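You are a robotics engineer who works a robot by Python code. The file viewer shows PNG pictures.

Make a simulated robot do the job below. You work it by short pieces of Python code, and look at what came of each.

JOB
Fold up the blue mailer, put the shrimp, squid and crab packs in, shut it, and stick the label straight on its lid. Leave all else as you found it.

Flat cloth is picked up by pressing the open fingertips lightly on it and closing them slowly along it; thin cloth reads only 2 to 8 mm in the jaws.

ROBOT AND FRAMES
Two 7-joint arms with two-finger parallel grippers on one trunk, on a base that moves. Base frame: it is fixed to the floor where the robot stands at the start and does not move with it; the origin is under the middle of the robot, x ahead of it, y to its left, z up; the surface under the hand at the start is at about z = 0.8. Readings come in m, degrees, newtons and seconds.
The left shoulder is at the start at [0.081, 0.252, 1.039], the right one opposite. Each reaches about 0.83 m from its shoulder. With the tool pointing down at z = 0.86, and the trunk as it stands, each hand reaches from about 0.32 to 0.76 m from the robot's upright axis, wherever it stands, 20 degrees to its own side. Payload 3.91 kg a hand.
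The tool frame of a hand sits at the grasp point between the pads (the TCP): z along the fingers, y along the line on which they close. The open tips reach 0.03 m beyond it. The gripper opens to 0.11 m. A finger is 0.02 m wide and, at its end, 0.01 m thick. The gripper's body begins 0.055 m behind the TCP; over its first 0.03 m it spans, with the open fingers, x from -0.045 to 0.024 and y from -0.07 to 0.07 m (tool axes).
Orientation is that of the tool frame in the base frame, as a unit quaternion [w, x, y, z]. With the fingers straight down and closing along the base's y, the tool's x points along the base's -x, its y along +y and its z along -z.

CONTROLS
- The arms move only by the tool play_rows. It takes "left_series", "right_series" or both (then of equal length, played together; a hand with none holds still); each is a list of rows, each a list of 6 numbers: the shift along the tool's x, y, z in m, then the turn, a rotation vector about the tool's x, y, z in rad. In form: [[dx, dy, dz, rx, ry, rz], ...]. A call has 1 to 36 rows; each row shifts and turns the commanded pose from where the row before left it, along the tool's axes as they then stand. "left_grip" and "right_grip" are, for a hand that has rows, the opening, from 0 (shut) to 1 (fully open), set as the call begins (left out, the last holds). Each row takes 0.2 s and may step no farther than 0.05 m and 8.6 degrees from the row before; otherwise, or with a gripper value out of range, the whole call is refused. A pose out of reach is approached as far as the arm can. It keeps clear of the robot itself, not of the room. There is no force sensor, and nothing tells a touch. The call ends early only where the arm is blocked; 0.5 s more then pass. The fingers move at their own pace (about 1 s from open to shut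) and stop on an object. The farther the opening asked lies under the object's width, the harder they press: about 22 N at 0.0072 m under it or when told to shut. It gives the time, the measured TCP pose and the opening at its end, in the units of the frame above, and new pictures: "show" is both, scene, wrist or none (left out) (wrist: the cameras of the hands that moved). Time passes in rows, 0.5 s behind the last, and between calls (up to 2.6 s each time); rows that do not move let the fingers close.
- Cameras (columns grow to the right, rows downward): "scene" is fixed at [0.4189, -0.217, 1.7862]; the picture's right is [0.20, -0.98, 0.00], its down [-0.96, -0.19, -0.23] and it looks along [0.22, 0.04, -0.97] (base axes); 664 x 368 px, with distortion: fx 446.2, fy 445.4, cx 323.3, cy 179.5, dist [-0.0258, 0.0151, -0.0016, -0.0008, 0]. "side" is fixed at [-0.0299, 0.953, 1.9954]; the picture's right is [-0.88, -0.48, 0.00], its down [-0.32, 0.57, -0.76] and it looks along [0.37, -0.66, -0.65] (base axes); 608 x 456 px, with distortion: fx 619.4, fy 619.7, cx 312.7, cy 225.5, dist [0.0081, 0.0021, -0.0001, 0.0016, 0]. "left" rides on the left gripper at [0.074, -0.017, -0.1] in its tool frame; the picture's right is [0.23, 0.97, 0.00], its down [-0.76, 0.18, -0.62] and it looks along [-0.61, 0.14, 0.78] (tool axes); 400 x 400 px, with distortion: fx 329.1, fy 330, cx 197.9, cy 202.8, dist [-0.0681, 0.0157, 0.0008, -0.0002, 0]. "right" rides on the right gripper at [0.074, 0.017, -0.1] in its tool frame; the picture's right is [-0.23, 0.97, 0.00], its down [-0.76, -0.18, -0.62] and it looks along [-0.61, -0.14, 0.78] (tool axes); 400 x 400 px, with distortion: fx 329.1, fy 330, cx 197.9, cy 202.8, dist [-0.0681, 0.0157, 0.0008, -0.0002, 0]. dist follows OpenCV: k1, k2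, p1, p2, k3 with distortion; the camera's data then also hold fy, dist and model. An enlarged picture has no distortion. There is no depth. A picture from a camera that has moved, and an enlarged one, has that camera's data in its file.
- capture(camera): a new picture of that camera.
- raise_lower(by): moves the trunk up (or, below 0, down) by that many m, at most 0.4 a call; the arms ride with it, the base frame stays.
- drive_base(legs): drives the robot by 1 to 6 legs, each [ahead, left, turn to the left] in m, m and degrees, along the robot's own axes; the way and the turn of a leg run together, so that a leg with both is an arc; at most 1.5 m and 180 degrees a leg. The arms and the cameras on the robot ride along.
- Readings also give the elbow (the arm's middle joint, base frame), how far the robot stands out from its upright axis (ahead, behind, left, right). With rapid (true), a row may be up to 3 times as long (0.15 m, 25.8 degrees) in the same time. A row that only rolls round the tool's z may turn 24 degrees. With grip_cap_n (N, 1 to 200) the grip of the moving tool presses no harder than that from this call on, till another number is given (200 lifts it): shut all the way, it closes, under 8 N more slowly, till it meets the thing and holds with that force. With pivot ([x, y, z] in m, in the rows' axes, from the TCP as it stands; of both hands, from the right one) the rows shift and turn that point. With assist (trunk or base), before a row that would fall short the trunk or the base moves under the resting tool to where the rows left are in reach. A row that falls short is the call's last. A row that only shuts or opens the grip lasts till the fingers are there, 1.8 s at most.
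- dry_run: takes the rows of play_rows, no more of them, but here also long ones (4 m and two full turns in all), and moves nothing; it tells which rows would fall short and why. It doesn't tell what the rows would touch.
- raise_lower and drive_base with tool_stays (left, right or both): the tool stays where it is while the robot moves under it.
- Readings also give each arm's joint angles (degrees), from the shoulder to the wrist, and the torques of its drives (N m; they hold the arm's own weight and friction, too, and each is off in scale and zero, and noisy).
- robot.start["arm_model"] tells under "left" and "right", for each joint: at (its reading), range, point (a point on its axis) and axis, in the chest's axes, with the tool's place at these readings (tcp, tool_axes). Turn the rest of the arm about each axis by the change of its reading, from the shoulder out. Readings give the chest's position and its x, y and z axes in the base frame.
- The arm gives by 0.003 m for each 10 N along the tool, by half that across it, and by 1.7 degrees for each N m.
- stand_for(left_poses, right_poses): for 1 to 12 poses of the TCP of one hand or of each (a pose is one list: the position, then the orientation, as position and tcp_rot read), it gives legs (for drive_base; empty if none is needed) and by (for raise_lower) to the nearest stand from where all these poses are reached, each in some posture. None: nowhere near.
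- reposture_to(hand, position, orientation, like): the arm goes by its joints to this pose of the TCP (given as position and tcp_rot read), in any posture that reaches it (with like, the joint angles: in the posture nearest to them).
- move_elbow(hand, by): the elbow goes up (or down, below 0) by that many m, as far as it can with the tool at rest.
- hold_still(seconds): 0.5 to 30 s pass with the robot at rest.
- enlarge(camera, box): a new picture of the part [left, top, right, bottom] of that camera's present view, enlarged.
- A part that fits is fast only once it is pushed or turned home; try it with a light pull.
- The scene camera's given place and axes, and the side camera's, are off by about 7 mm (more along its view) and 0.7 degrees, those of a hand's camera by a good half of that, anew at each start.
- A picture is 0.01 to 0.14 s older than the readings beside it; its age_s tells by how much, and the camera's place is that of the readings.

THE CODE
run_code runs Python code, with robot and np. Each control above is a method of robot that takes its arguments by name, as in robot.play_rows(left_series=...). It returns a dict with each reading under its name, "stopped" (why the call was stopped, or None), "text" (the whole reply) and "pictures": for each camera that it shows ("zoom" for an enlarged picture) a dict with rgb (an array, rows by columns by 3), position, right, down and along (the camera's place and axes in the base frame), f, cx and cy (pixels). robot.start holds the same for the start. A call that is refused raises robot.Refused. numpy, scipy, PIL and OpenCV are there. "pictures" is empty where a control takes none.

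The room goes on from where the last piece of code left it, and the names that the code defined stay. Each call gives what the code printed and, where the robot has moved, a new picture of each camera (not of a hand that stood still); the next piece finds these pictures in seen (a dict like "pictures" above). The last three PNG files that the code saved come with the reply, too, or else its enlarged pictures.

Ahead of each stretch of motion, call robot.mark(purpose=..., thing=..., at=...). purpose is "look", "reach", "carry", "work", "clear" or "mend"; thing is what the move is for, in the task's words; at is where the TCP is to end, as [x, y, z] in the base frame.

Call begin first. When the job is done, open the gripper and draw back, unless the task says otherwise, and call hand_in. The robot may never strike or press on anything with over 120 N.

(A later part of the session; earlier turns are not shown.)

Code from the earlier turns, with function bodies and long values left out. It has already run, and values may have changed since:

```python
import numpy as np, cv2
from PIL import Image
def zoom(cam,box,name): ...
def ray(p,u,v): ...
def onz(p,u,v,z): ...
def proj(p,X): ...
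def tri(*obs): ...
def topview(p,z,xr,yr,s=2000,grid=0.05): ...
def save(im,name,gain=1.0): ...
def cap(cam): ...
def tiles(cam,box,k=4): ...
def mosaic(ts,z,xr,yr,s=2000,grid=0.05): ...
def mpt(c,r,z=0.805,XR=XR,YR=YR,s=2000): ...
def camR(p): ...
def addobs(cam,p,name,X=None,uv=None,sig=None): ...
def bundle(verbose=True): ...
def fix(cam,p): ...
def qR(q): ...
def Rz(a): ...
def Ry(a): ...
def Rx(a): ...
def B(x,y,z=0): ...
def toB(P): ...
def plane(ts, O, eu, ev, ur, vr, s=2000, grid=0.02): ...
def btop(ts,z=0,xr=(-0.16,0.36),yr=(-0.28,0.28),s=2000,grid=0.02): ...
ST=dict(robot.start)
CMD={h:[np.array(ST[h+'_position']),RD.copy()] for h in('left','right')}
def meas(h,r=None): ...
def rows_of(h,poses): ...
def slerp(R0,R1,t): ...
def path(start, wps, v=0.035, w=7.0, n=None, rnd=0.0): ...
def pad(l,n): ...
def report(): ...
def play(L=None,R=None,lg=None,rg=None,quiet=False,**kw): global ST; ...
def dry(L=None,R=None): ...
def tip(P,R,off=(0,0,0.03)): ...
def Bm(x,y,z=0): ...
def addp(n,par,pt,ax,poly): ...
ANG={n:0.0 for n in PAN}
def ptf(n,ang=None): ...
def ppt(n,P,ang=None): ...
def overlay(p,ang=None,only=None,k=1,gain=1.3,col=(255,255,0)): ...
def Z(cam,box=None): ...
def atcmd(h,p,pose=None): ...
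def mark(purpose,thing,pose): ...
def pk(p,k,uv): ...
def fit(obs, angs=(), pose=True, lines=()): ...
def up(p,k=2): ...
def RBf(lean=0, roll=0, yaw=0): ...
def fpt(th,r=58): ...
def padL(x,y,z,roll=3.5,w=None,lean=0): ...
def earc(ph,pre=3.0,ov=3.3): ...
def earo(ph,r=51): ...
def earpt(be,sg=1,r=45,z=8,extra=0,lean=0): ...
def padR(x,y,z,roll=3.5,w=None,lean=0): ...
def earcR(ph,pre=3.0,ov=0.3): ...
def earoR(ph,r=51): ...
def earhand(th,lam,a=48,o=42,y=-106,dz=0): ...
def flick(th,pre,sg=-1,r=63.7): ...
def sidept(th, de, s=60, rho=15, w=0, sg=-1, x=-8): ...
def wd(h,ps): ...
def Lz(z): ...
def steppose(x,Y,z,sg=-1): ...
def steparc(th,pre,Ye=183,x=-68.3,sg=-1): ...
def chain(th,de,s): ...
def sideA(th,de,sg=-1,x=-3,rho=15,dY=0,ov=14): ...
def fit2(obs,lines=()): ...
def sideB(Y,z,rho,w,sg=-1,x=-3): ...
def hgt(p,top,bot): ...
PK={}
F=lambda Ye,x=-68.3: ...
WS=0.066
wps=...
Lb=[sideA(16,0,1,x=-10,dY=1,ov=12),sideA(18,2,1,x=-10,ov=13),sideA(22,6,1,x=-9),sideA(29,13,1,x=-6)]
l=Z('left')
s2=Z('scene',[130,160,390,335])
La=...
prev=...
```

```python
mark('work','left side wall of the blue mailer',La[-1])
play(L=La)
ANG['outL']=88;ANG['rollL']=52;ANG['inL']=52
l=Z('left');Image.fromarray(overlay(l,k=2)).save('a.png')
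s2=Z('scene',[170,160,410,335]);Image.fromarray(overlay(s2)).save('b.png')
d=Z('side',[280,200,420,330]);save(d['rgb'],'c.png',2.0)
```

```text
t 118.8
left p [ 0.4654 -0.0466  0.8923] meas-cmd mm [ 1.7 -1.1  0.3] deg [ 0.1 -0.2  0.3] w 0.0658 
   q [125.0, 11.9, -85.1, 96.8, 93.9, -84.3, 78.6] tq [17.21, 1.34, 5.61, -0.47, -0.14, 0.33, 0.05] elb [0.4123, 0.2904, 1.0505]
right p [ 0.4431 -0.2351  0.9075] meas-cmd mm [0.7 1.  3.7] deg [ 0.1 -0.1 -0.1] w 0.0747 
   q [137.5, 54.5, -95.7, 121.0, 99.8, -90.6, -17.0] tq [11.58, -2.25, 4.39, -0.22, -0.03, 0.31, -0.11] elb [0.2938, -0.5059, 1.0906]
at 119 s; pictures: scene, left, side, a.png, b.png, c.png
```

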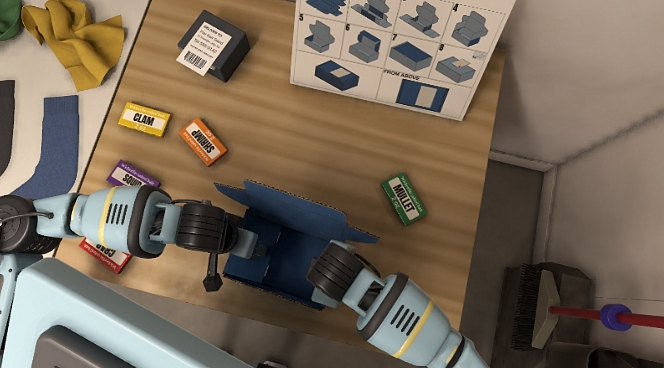

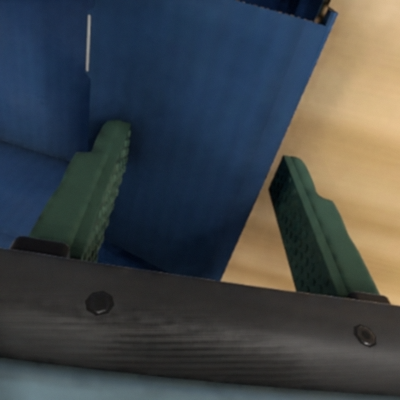

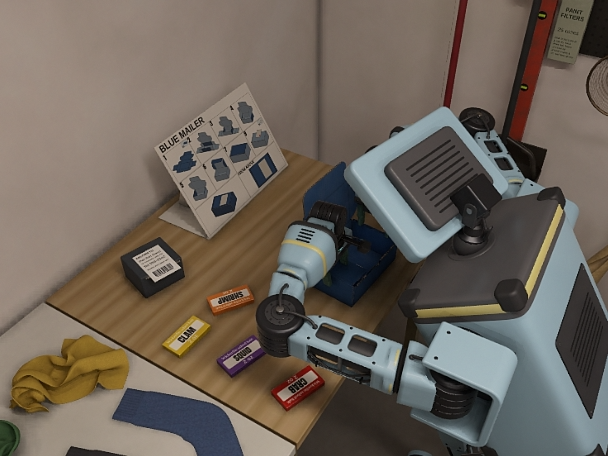

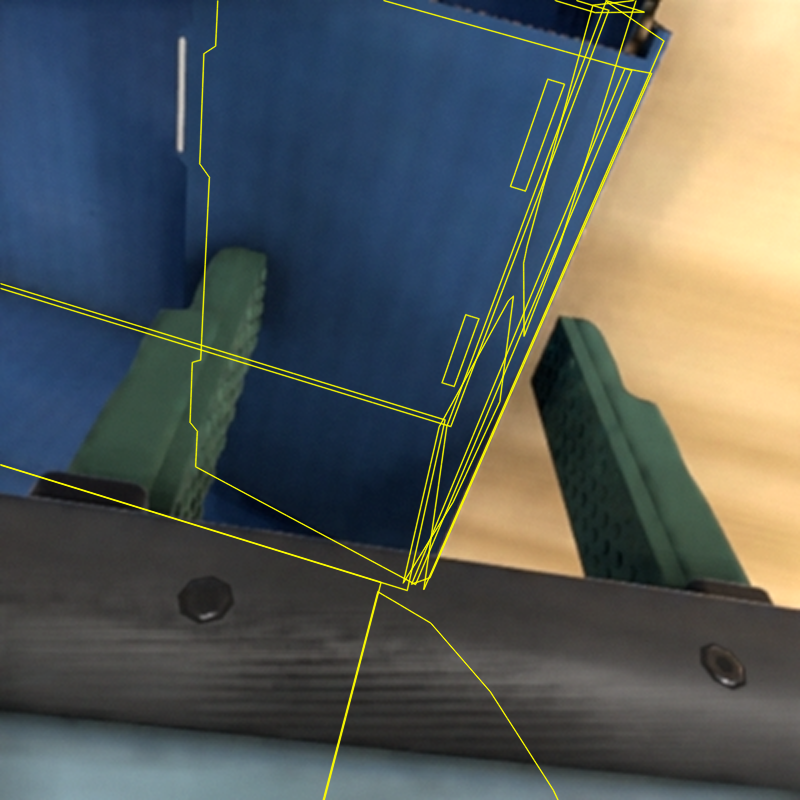

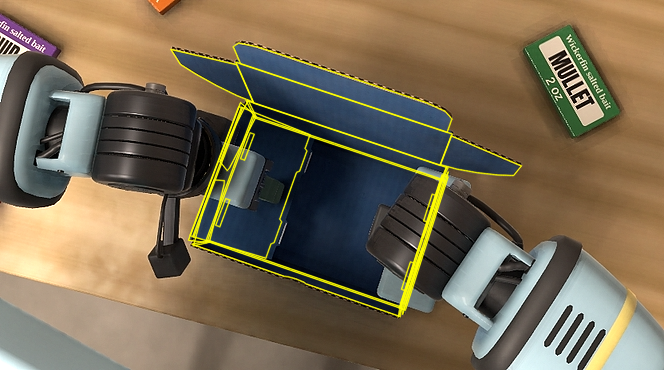

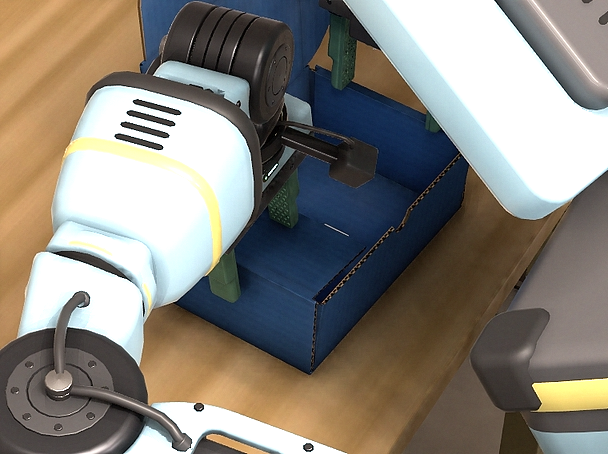

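```python
La=[sideB(56,57,6,57,1),sideB(57,49,2,57,1),sideB(60,43,0,57,1)]
Lb=[sideB(75,34,-1,38,1),sideB(78,29,-2,38,1),sideB(81,22,-3,38,1),sideB(83,15,-4,38,1)]
mark('work','inner left wall of the blue mailer',Lb[-1])
play(L=La,lg=0.057/0.11,quiet=True)
play(L=Lb,lg=0.038/0.11)
ANG['outL']=85;ANG['rollL']=82;ANG['inL']=81
l=Z('left');Image.fromarray(overlay(l,k=2)).save('a.png');save(up(l,2)['rgb'],'b.png',1.8)
d=Z('side',[280,200,420,330]);save(d['rgb'],'c.png',2.0)
```

```text
t 120.9
left p [ 0.4656 -0.0363  0.849 ] meas-cmd mm [ 0.8 -0.5 -0.1] deg [ 0.   0.1 -0. ] w 0.0385 
   q [125.9, 5.7, -93.0, 91.9, 91.7, -91.1, 79.4] tq [18.01, 1.49, 5.82, -1.02, -0.19, -0.32, 0.06] elb [0.4155, 0.2547, 1.0538]
right p [ 0.4431 -0.2351  0.9075] meas-cmd mm [0.7 1.  3.7] deg [ 0.1 -0.1 -0.1] w 0.0747 
   q [137.4, 54.5, -95.8, 121.0, 99.7, -90.5, -17.0] tq [12.15, -2.03, 4.56, -0.56, -0.04, 0.31, -0.04] elb [0.2908, -0.5065, 1.0907]
at 121 s; pictures: scene, left, side, a.png, b.png, c.png
```

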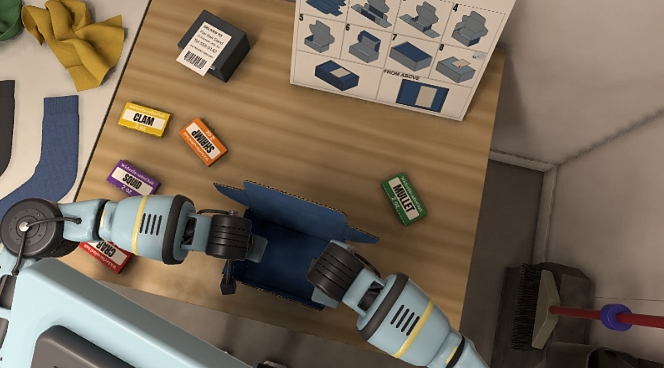

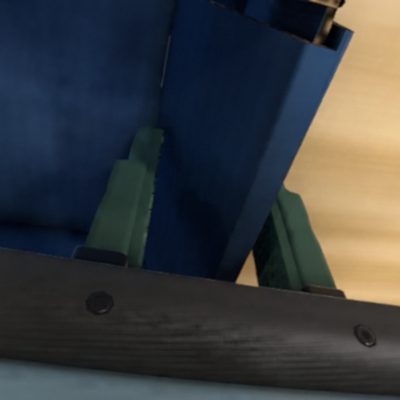

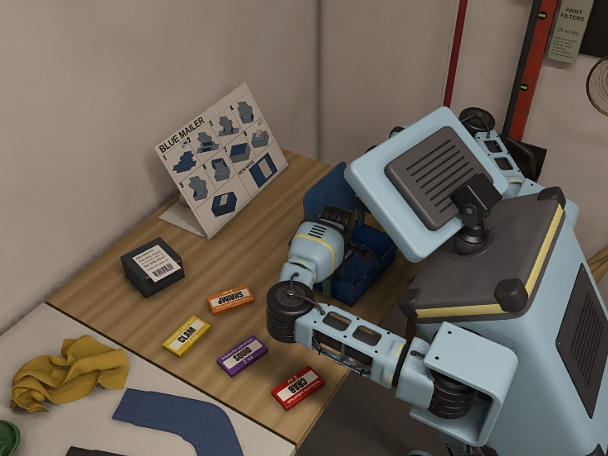

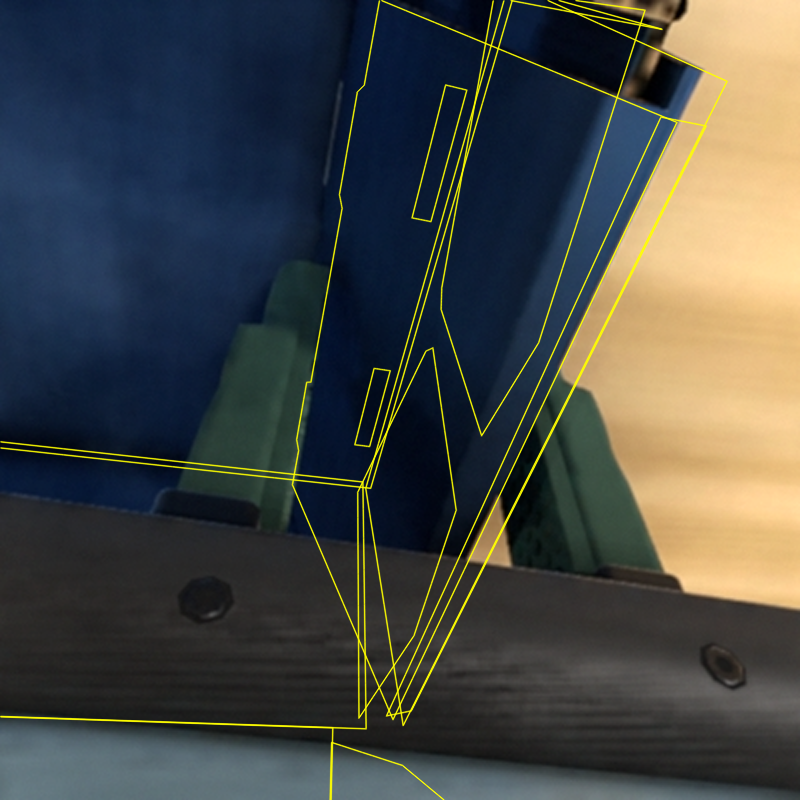

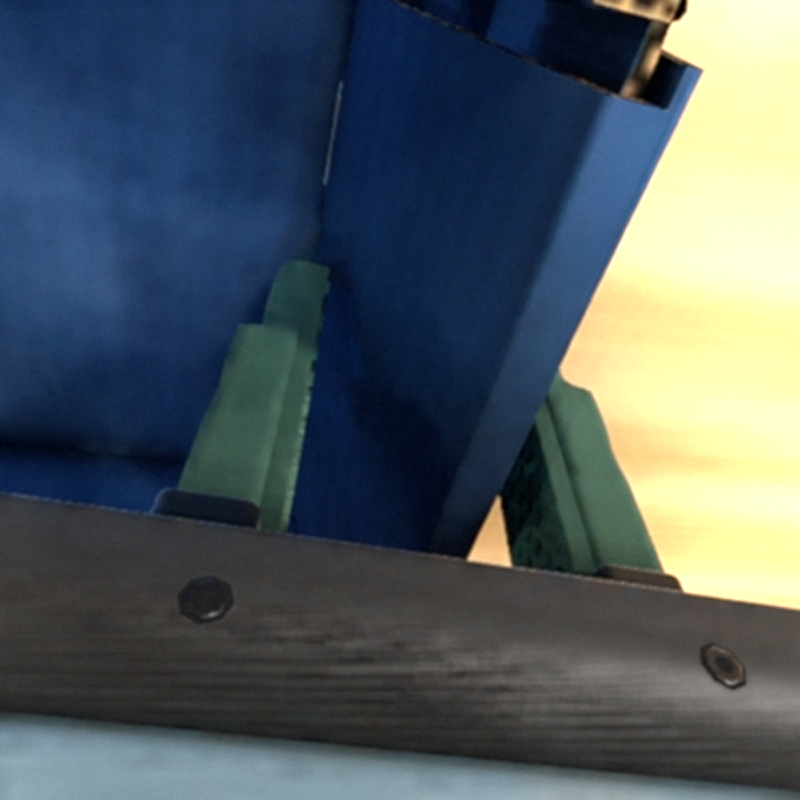

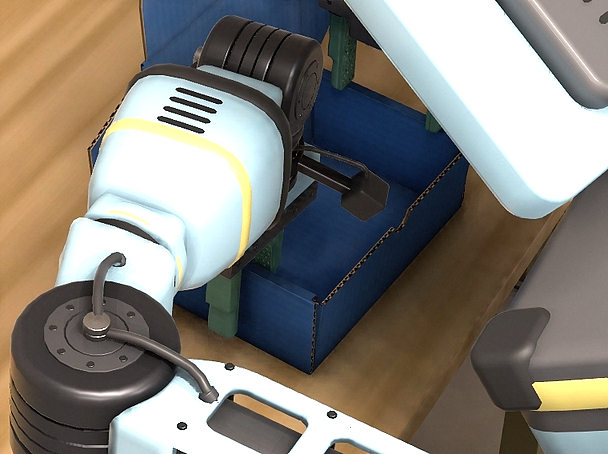

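```python
mid=lambda Y,z,rho,x=-3:tip(Bm(x,Y,z),RBf(0,rho))
La=[mid(*a) for a in ((103,15,-3.2),(104,15.3,-2.2),(105,15.6,-1.2),(105.6,16,-0.2),(105.8,16,0.8),(105.8,16,1.5))]
mark('work','inner left wall of the blue mailer',La[-1])
play(L=La,lg=0.0,grip_cap_n=7)
ANG['outL']=90;ANG['rollL']=90;ANG['inL']=90
l=Z('left');Image.fromarray(overlay(l,k=2)).save('a.png');save(up(l,2)['rgb'],'b.png',1.8)
d=Z('side',[280,200,420,330]);save(d['rgb'],'c.png',2.0)
```

```text
t 123.1
left p [ 0.466  -0.0315  0.8487] meas-cmd mm [ 0.4 -2.4 -0.1] deg [-0.7  0.2 -0. ] w 0.0237 
   q [124.2, 9.9, -91.9, 95.4, 91.2, -86.1, 78.9] tq [17.27, 4.38, 5.52, -1.0, -0.54, -1.04, -0.05] elb [0.4141, 0.2794, 1.0481]
right p [ 0.443  -0.234   0.9072] meas-cmd mm [0.6 2.1 3.4] deg [ 0.6 -0.1 -0. ] w 0.0745 
   q [136.8, 54.4, -96.0, 121.0, 99.5, -89.7, -17.1] tq [12.13, 0.27, 3.61, -0.74, -0.46, -1.31, -0.04] elb [0.2926, -0.5054, 1.0892]
at 123 s; pictures: scene, left, side, a.png, b.png, c.png
```

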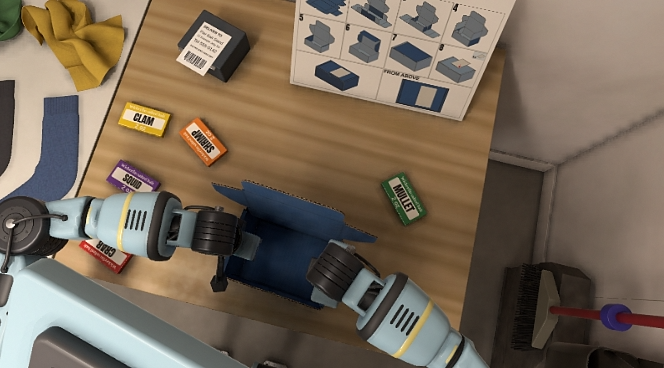

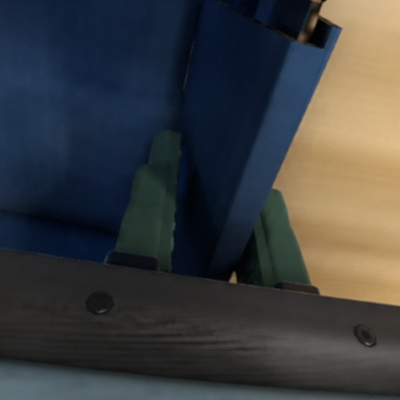

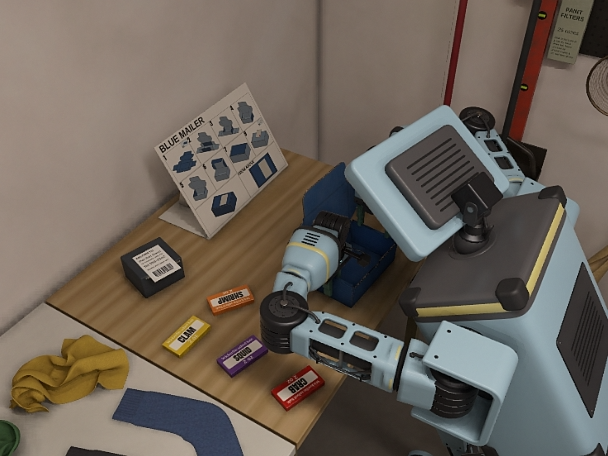

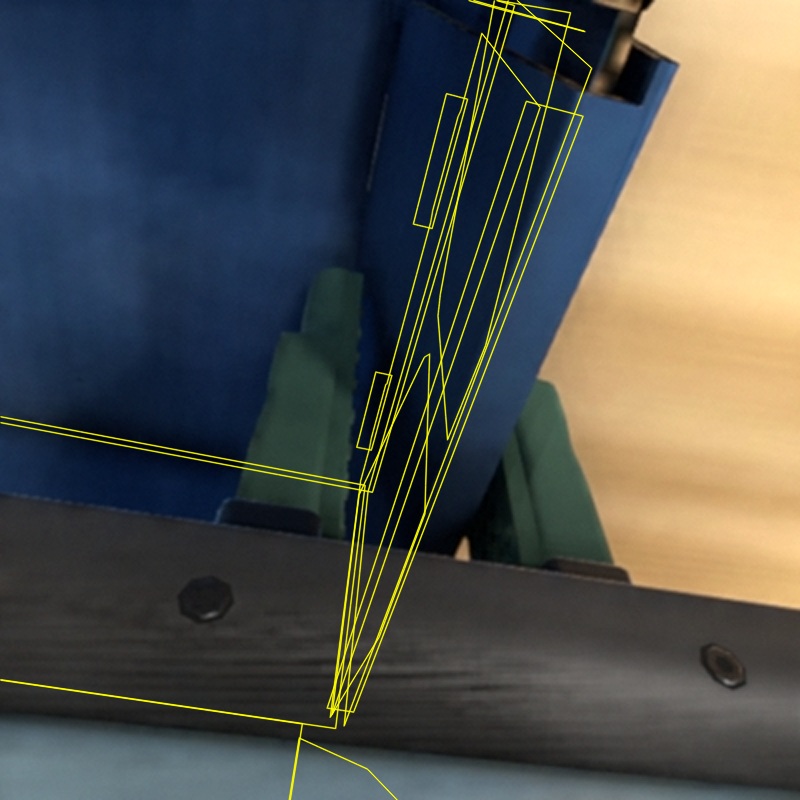

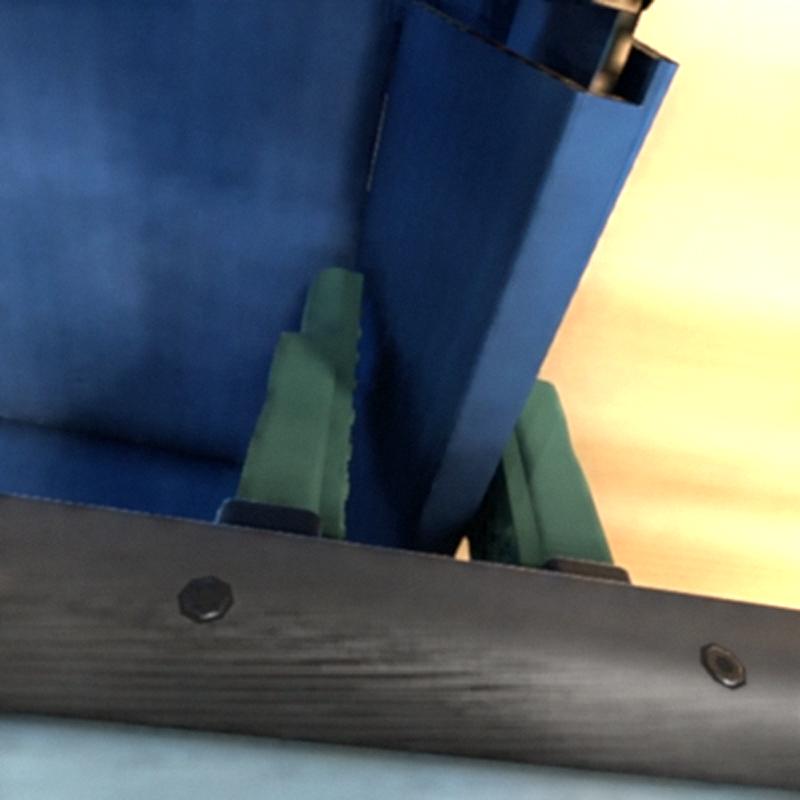

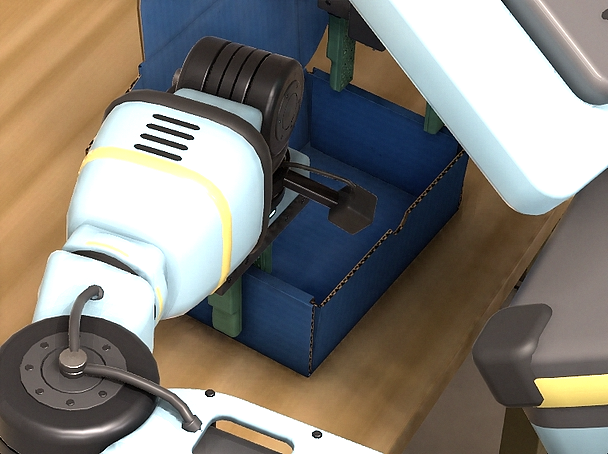

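```python
s3=up(Z('scene',[195,170,395,325]),2);Image.fromarray(overlay(s3,gain=1.7,only=['front','back','lid','flL','flR','tuck','base'])).save('a.png')
d2=Z('side',[310,260,370,315]);Image.fromarray(np.hstack([overlay(d2,gain=2.2,only=['front','base','outL']),np.clip(d2['rgb']*2.6,0,255).astype(np.uint8)])).save('b.png')
d3=Z('side',[345,215,405,268]);Image.fromarray(np.hstack([overlay(d3,gain=2.2,only=['front','base','inR']),np.clip(d3['rgb']*3.2,0,255).astype(np.uint8)])).save('c.png')
```

```text
at 123 s; pictures: a.png, b.png, c.png
```

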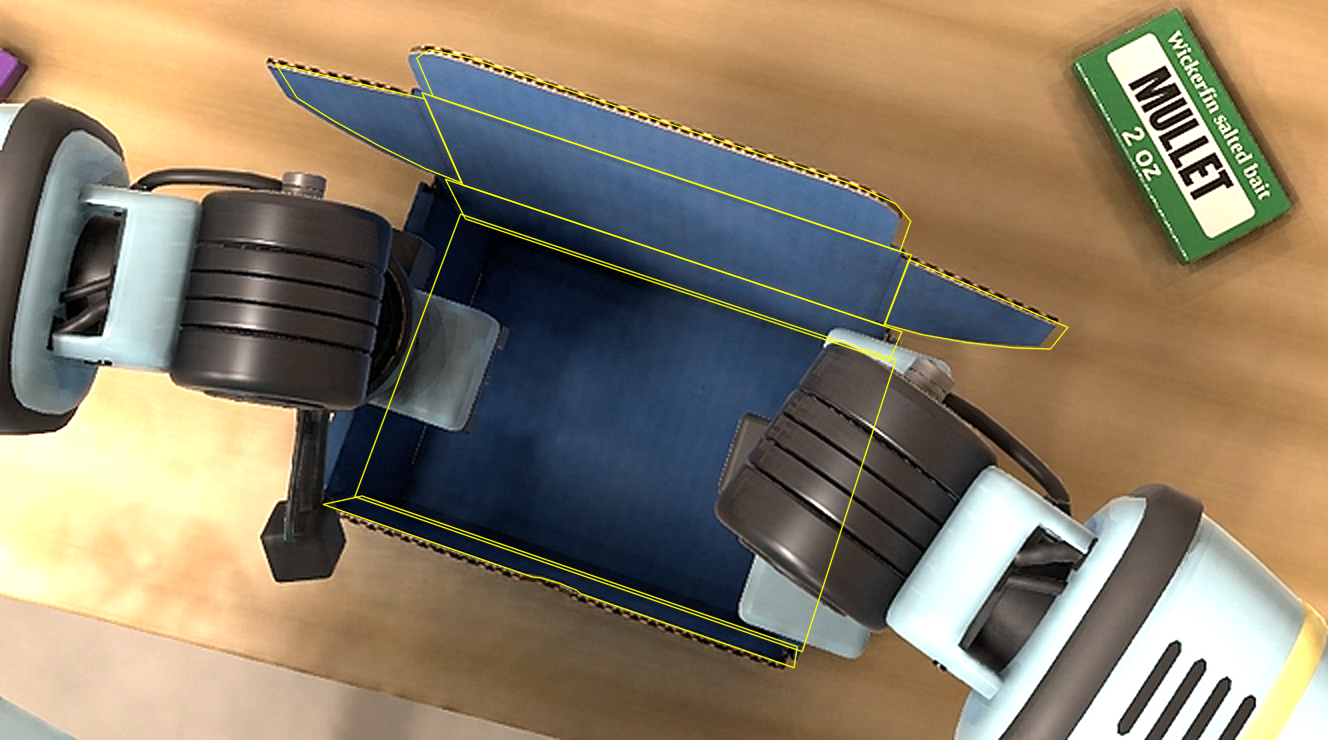

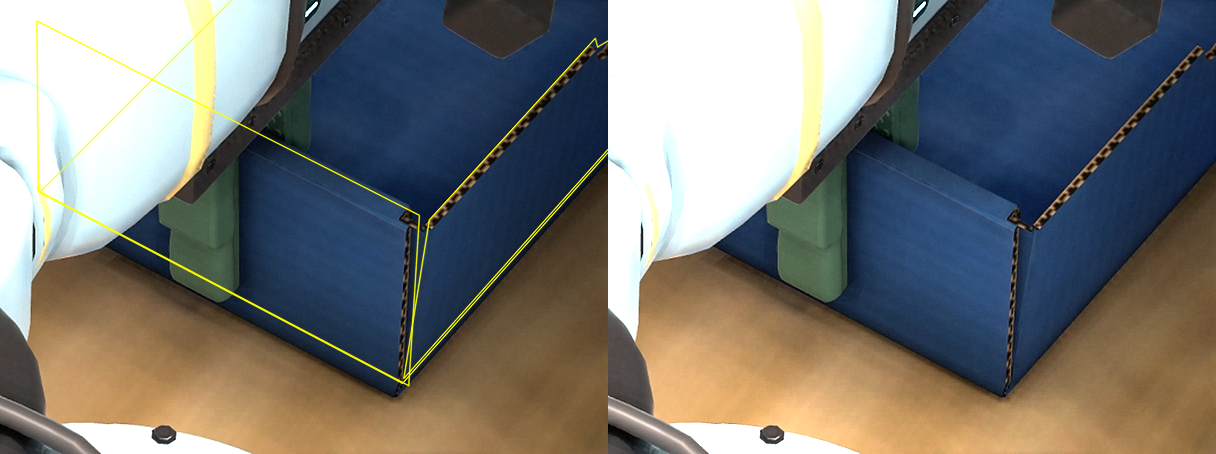

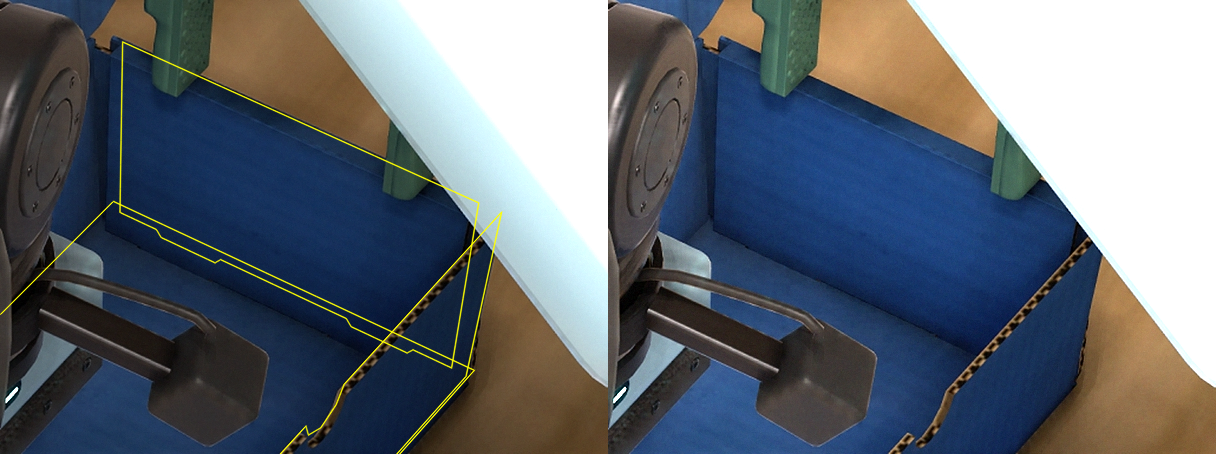

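```python
lq=up(atcmd('left',l,meas('left')),2)
obs=[(s3,(268,62),'flL',(249,163.5,-1.35)),(s3,(1058,323),'flR',(249,-163.5,-1.35)),(s3,(785,665),'front',(-143.5,-105.5,-1.35)),
(d2,(397,397),'outL',(-70.5,108.3,-2.7)),(d2,(425,229),'front',(-143.5,105.5,-1.35)),(d2,(591,47),'front',(-143.5,11,-1.35)),(d2,(409,226),'outL',(-70.5,184.3,-1.35)),(lq,(678,66),'outL',(-70.5,184.3,-2.7))]
fit(obs,('front','lid','outL'))
P,R=meas('left');print([np.round(toB(P+R@np.array([0,y,z]))*1000,1).tolist() for y,z in ((-0.0118,0.03),(0.0118,0.03),(0.0118,-0.03))])
for uv in ((387,95),(369,190)): print(np.round(toB(onz(lq,*uv,0.8035))*1000,1))
```

```text
box [ 0.4571 -0.1318  0.8028] -6.57 {'front': np.float64(85.9), 'lid': np.float64(0.3), 'outL': np.float64(89.1)} res [ 0.2  0.7  0.2 -0.1 -0.2  0.  -0.4 -0.1  0.   0.1  0.1 -0.1  0.1 -0.2  0.3  0.1 -0.3  0.3  0.5  0.3 -0.1 -0.5 -0.3 -0.2]
[[-2.7, 87.7, 16.4], [-2.7, 111.3, 15.5], [-2.6, 113.6, 75.4]]
[-45.5  84.3   0.7]
[-25.2  84.5   0.7]
at 123 s; pictures: none, as the robot has not moved
```

```python
print(toB(CMD['left'][0]+CMD['left'][1]@np.array([0,0,0.03])))
La=[mid(*a) for a in ((103.8,16,2.4),(105.2,16,3.3),(106.3,16,4.0),(106.6,16,4.5))]
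mark('work','inner left wall of the blue mailer',La[-1])
play(L=La,lg=0.0,grip_cap_n=200)
l=Z('left');save(up(l,2)['rgb'],'b.png',1.8)
d=Z('side',[280,200,420,330]);save(d['rgb'],'c.png',2.0)
```

```text
[-0.0033  0.1022  0.016 ]
t 124.4
left p [ 0.4656 -0.0256  0.8484] meas-cmd mm [-1.  -2.4 -0.3] deg [ 0.6 -0.1 -0.2] w 0.0121 
   q [123.5, 11.8, -91.3, 96.8, 90.9, -84.9, 78.3] tq [17.99, 4.65, 5.53, -0.94, -0.44, -1.15, 0.0] elb [0.4103, 0.2891, 1.0425]
right p [ 0.4431 -0.2341  0.9072] meas-cmd mm [0.7 2.  3.4] deg [ 0.6 -0.1 -0.1] w 0.0745 
   q [136.8, 54.4, -95.9, 121.0, 99.5, -89.7, -17.0] tq [12.26, 0.42, 3.94, -1.14, -0.5, -1.33, -0.13] elb [0.2926, -0.5054, 1.0892]
at 124 s; pictures: scene, left, side, b.png, c.png
```

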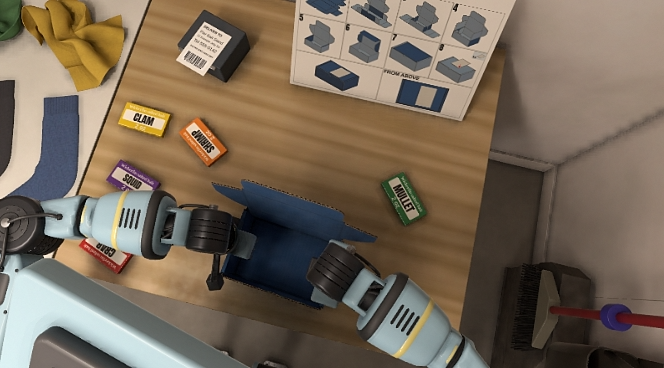

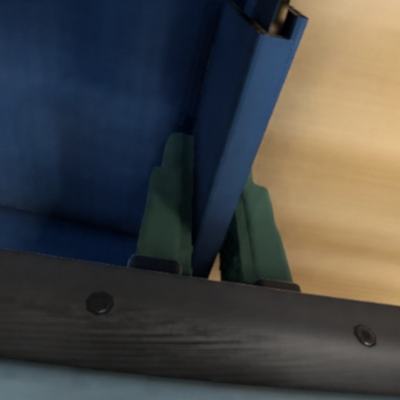

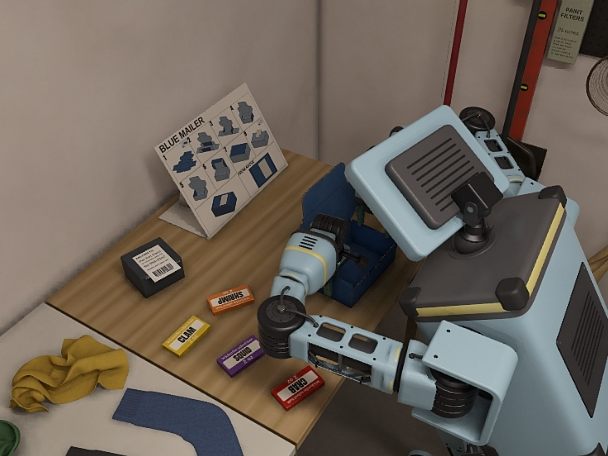

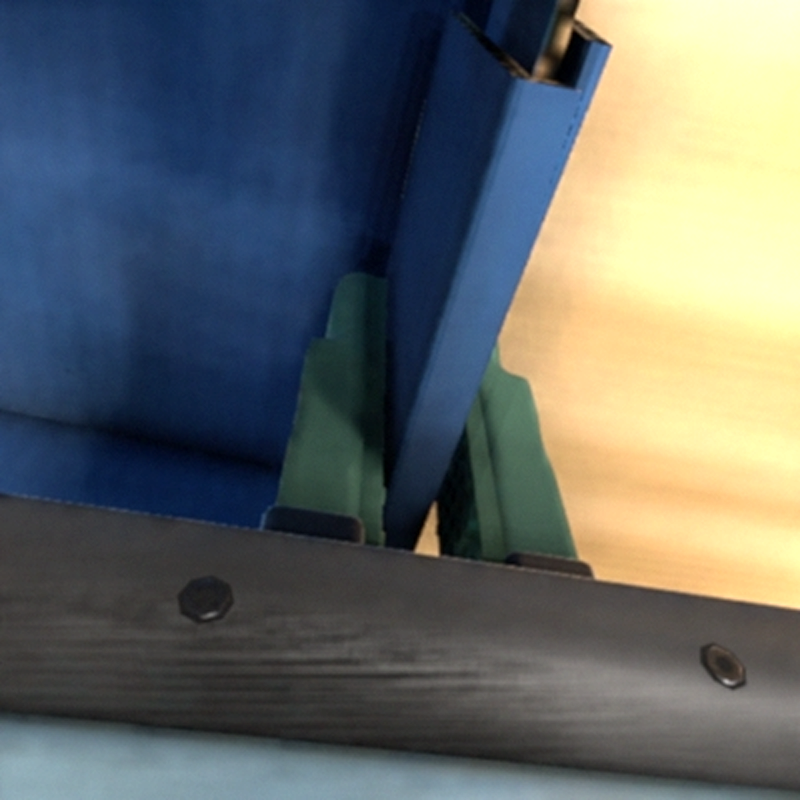

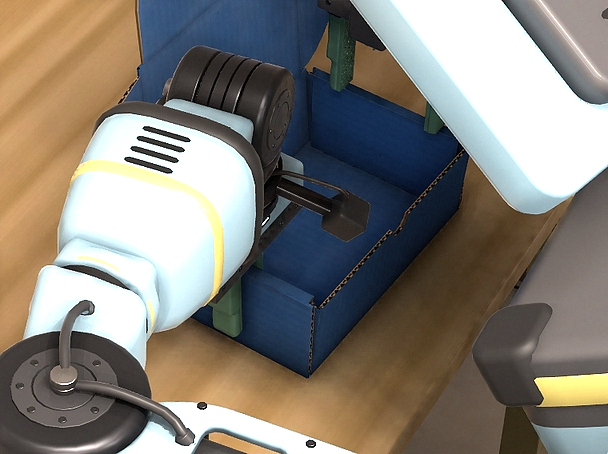

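```python
l2=Z('left',[160,10,270,150]);save(up(l2,2)['rgb'],'a.png',3.0)
s4=up(Z('scene',[215,195,275,280]),2);save(s4['rgb'],'b.png',3.5)
```

```text
at 124 s; pictures: a.png, b.png
```

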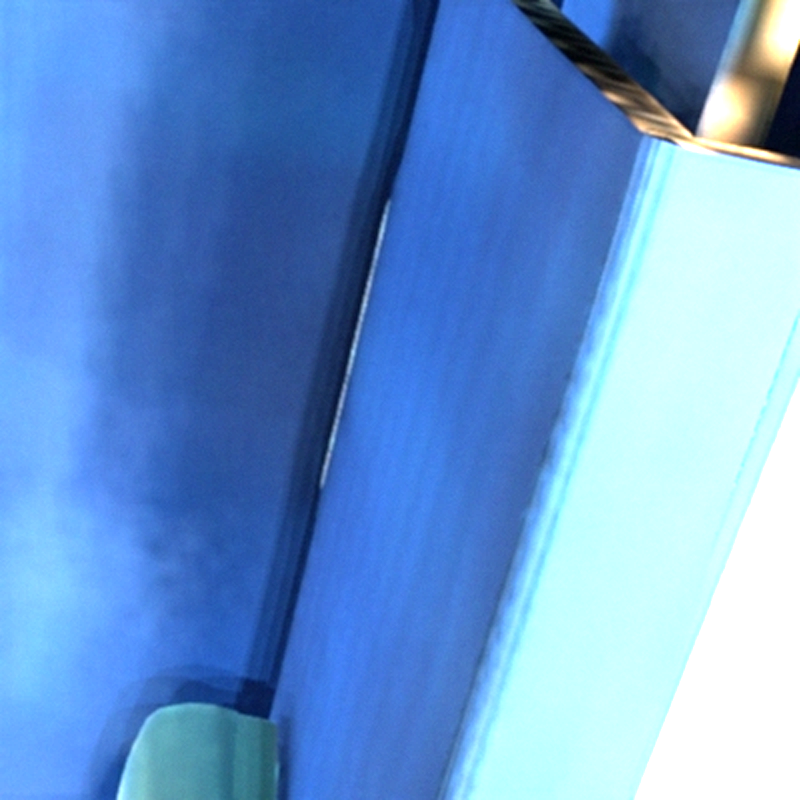

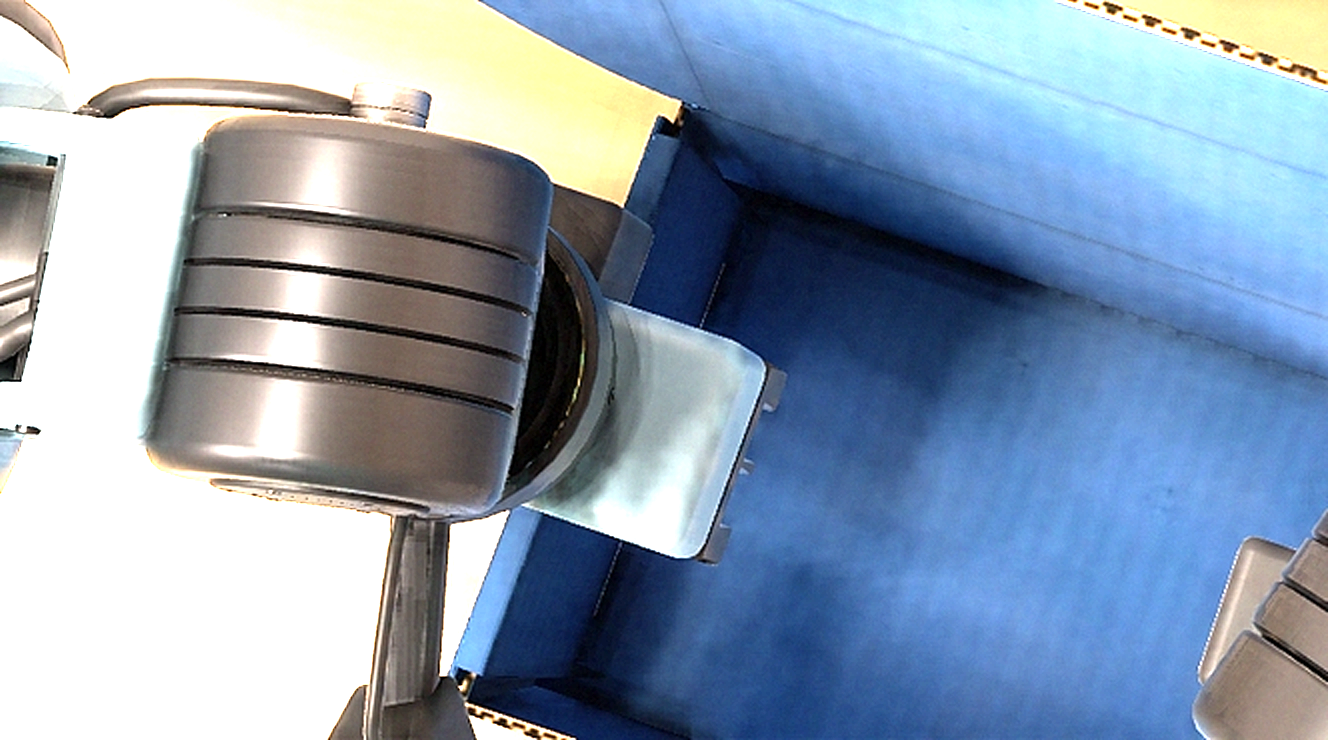

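```python
play(L=[mid(105.3,15.5,2),mid(104.8,15,-0.8)],lg=0.0,grip_cap_n=4,quiet=True);print(ST['left_grip_width'])
play(L=[mid(105.2,15,0),mid(105.5,15,0.8)],lg=0.0,grip_cap_n=200)
l2=Z('left',[160,10,270,150]);save(up(l2,2)['rgb'],'a.png',3.0)
s4=up(Z('scene',[215,195,275,280]),2);save(s4['rgb'],'b.png',3.5)
```

```text
0.0128
t 125.9
left p [ 0.4664 -0.027   0.8478] meas-cmd mm [ 0.2 -0.8  0. ] deg [ 0.6 -0.1 -0.2] w 0.0086 
   q [124.5, 9.4, -92.3, 94.9, 91.0, -87.7, 78.7] tq [17.65, 2.06, 5.87, -1.15, -0.32, -0.09, 0.06] elb [0.4113, 0.2781, 1.0488]
right p [ 0.4432 -0.2345  0.9087] meas-cmd mm [0.8 1.6 4.9] deg [ 0.4 -0.1 -0.3] w 0.0745 
   q [136.9, 54.5, -96.0, 121.0, 99.4, -89.9, -16.9] tq [12.3, -1.23, 4.08, -0.37, -0.19, -0.74, -0.1] elb [0.2919, -0.5051, 1.092]
at 126 s; pictures: scene, left, side, a.png, b.png
```

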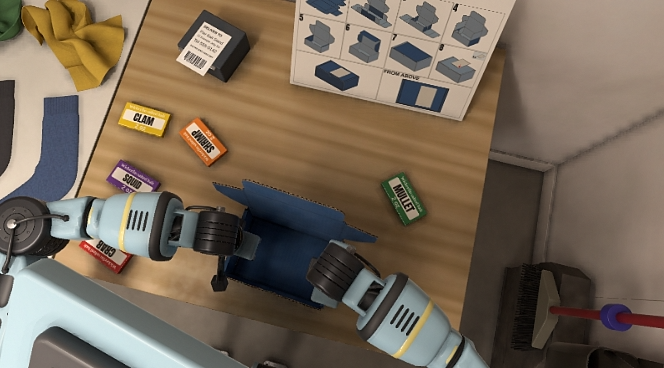

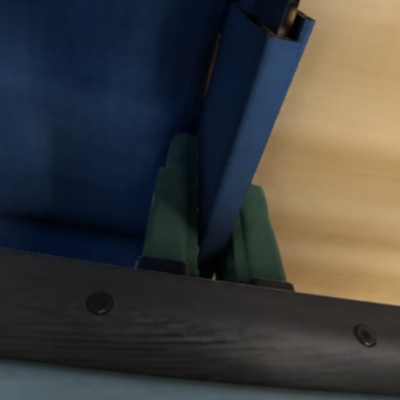

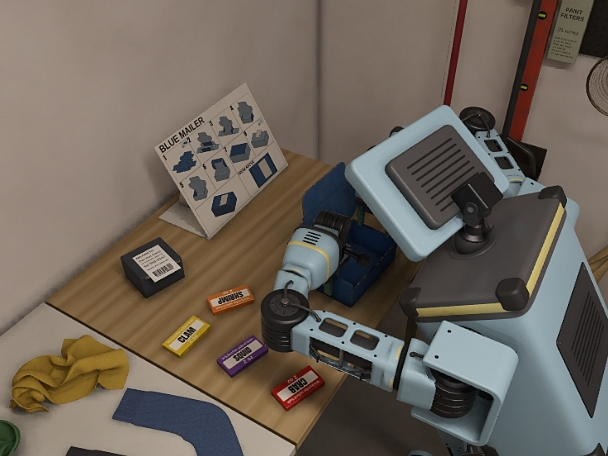

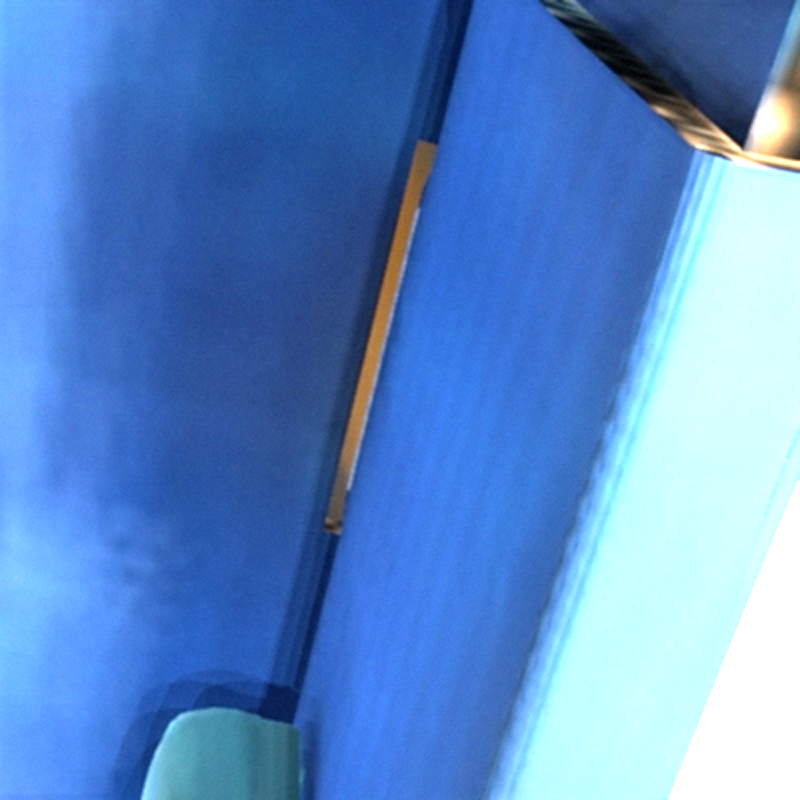

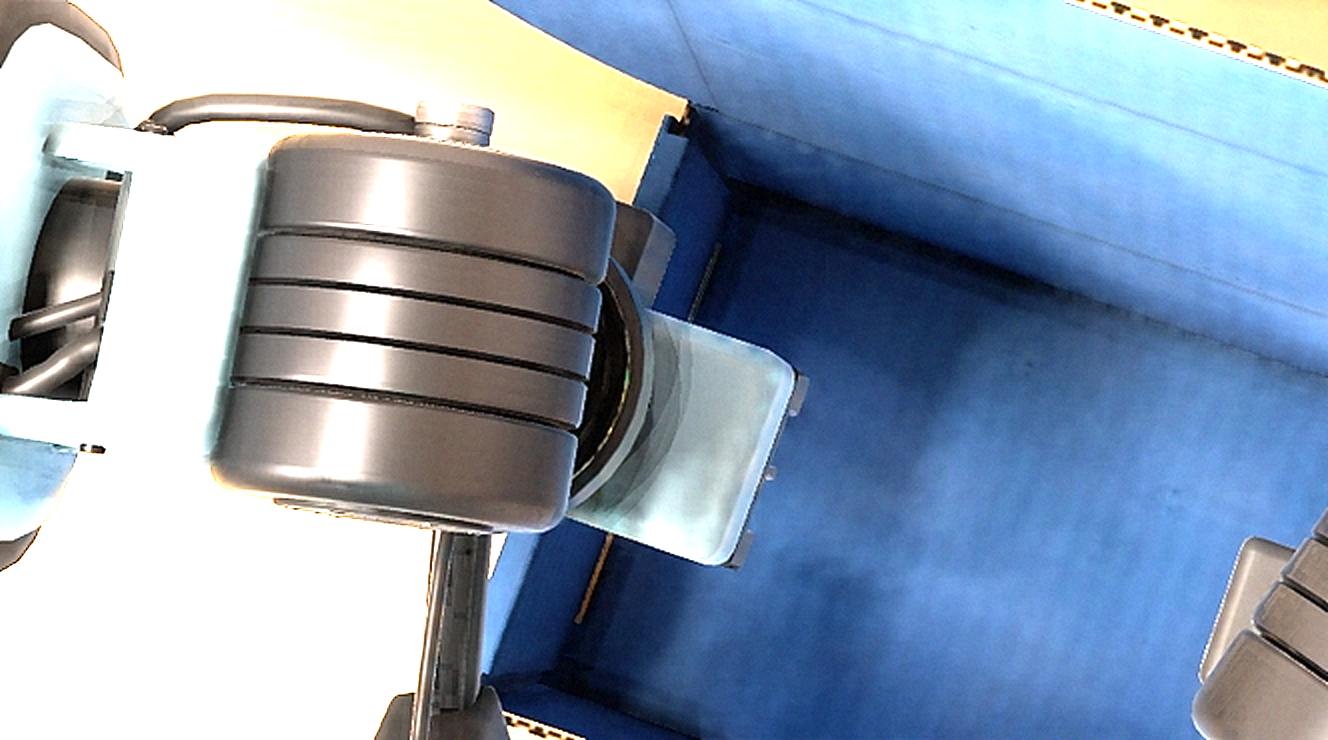

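```python
La=[mid(105.3,12.5,0.3),mid(105.2,10,0),mid(105.2,8,-0.2)]
mark('work','tabs of the inner left wall',La[-1])
play(L=La,lg=0.0,grip_cap_n=3)
l2=Z('left',[160,10,270,150]);save(up(l2,2)['rgb'],'a.png',3.0)
s4=up(Z('scene',[215,195,275,280]),2);save(s4['rgb'],'b.png',3.5)
```

```text
t 126.8
left p [ 0.4678 -0.0267  0.842 ] meas-cmd mm [1.6 0.4 1.2] deg [-0.1 -0.2  0. ] w 0.0098 
   q [124.0, 9.2, -92.7, 94.7, 90.2, -87.5, 79.0] tq [15.23, 1.21, 4.49, -0.99, -0.33, 0.07, 0.07] elb [0.417, 0.276, 1.0474]
right p [ 0.4432 -0.2345  0.9087] meas-cmd mm [0.8 1.6 4.9] deg [ 0.3 -0.2 -0.2] w 0.0745 
   q [136.9, 54.4, -96.0, 121.0, 99.4, -89.9, -16.9] tq [12.57, -1.01, 3.99, -0.55, -0.13, -0.57, -0.15] elb [0.2919, -0.5051, 1.092]
at 127 s; pictures: scene, left, side, a.png, b.png
```

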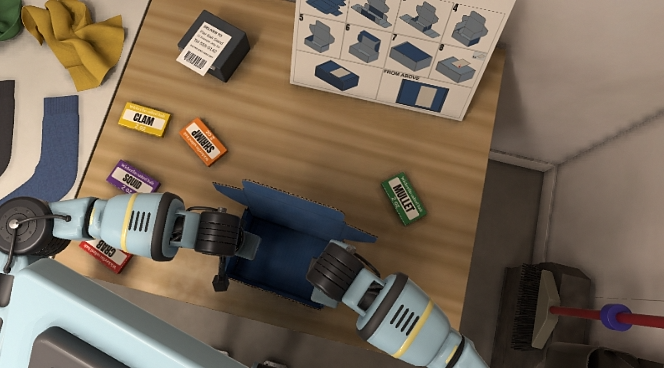

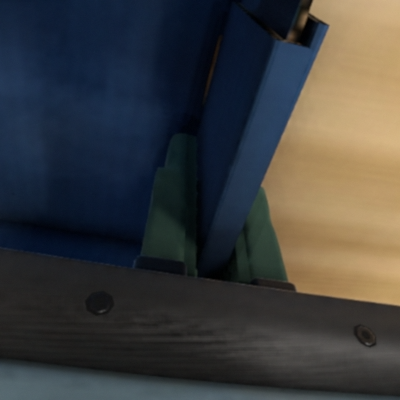

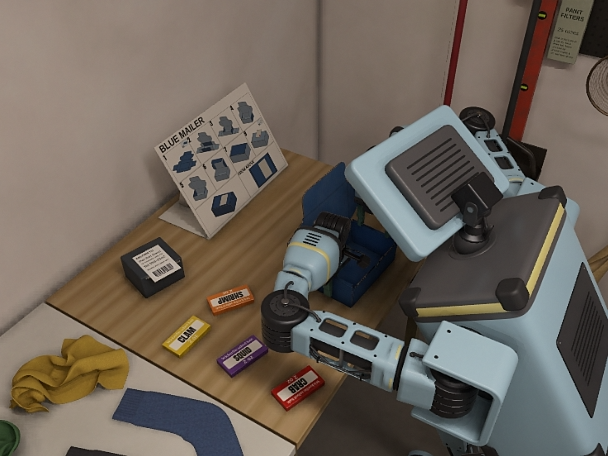

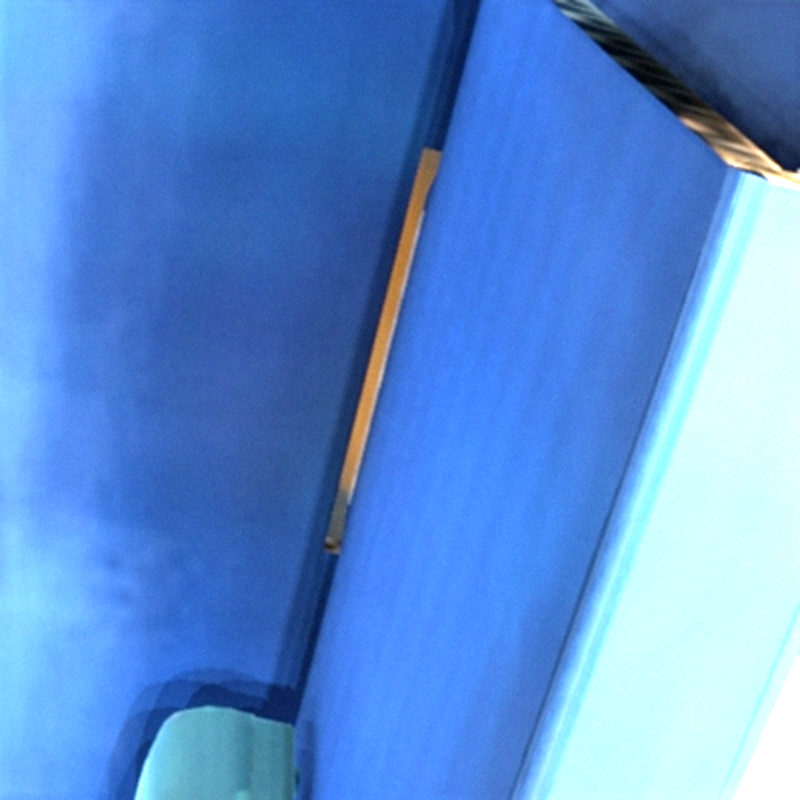

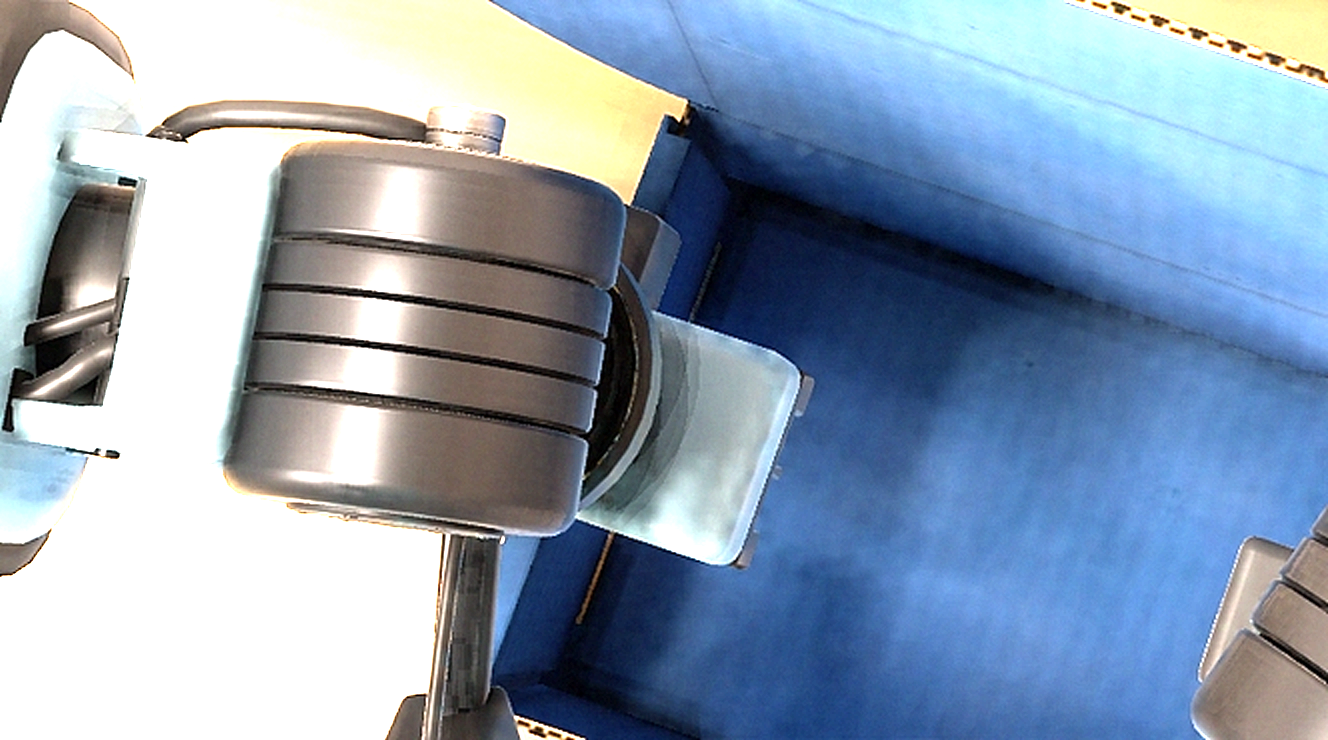

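```python
La=[mid(105.2,12,0),mid(105.2,28,0)]
mark('clear','left side wall of the blue mailer',mid(105.2,86,0))
play(L=La,lg=0.030/0.11,grip_cap_n=200)
l2=Z('left',[150,10,280,170]);save(up(l2,2)['rgb'],'a.png',3.0)
s4=up(Z('scene',[215,195,275,280]),2);save(s4['rgb'],'b.png',3.5)
```

```text
t 127.6
left p [ 0.4678 -0.0273  0.8594] meas-cmd mm [ 1.6 -0.3 -1.4] deg [-0.  -0.2  0. ] w 0.0299 
   q [125.4, 9.3, -91.2, 94.9, 91.7, -89.1, 79.0] tq [17.49, 0.66, 6.66, -1.28, 0.0, 0.12, 0.0] elb [0.4123, 0.2747, 1.0515]
right p [ 0.4432 -0.2348  0.9087] meas-cmd mm [0.8 1.3 4.9] deg [ 0.2 -0.1 -0.2] w 0.0745 
   q [136.9, 54.5, -96.0, 121.0, 99.4, -90.0, -16.9] tq [12.39, -1.52, 4.38, -0.68, -0.14, -0.4, -0.16] elb [0.2919, -0.5051, 1.092]
at 128 s; pictures: scene, left, side, a.png, b.png
```

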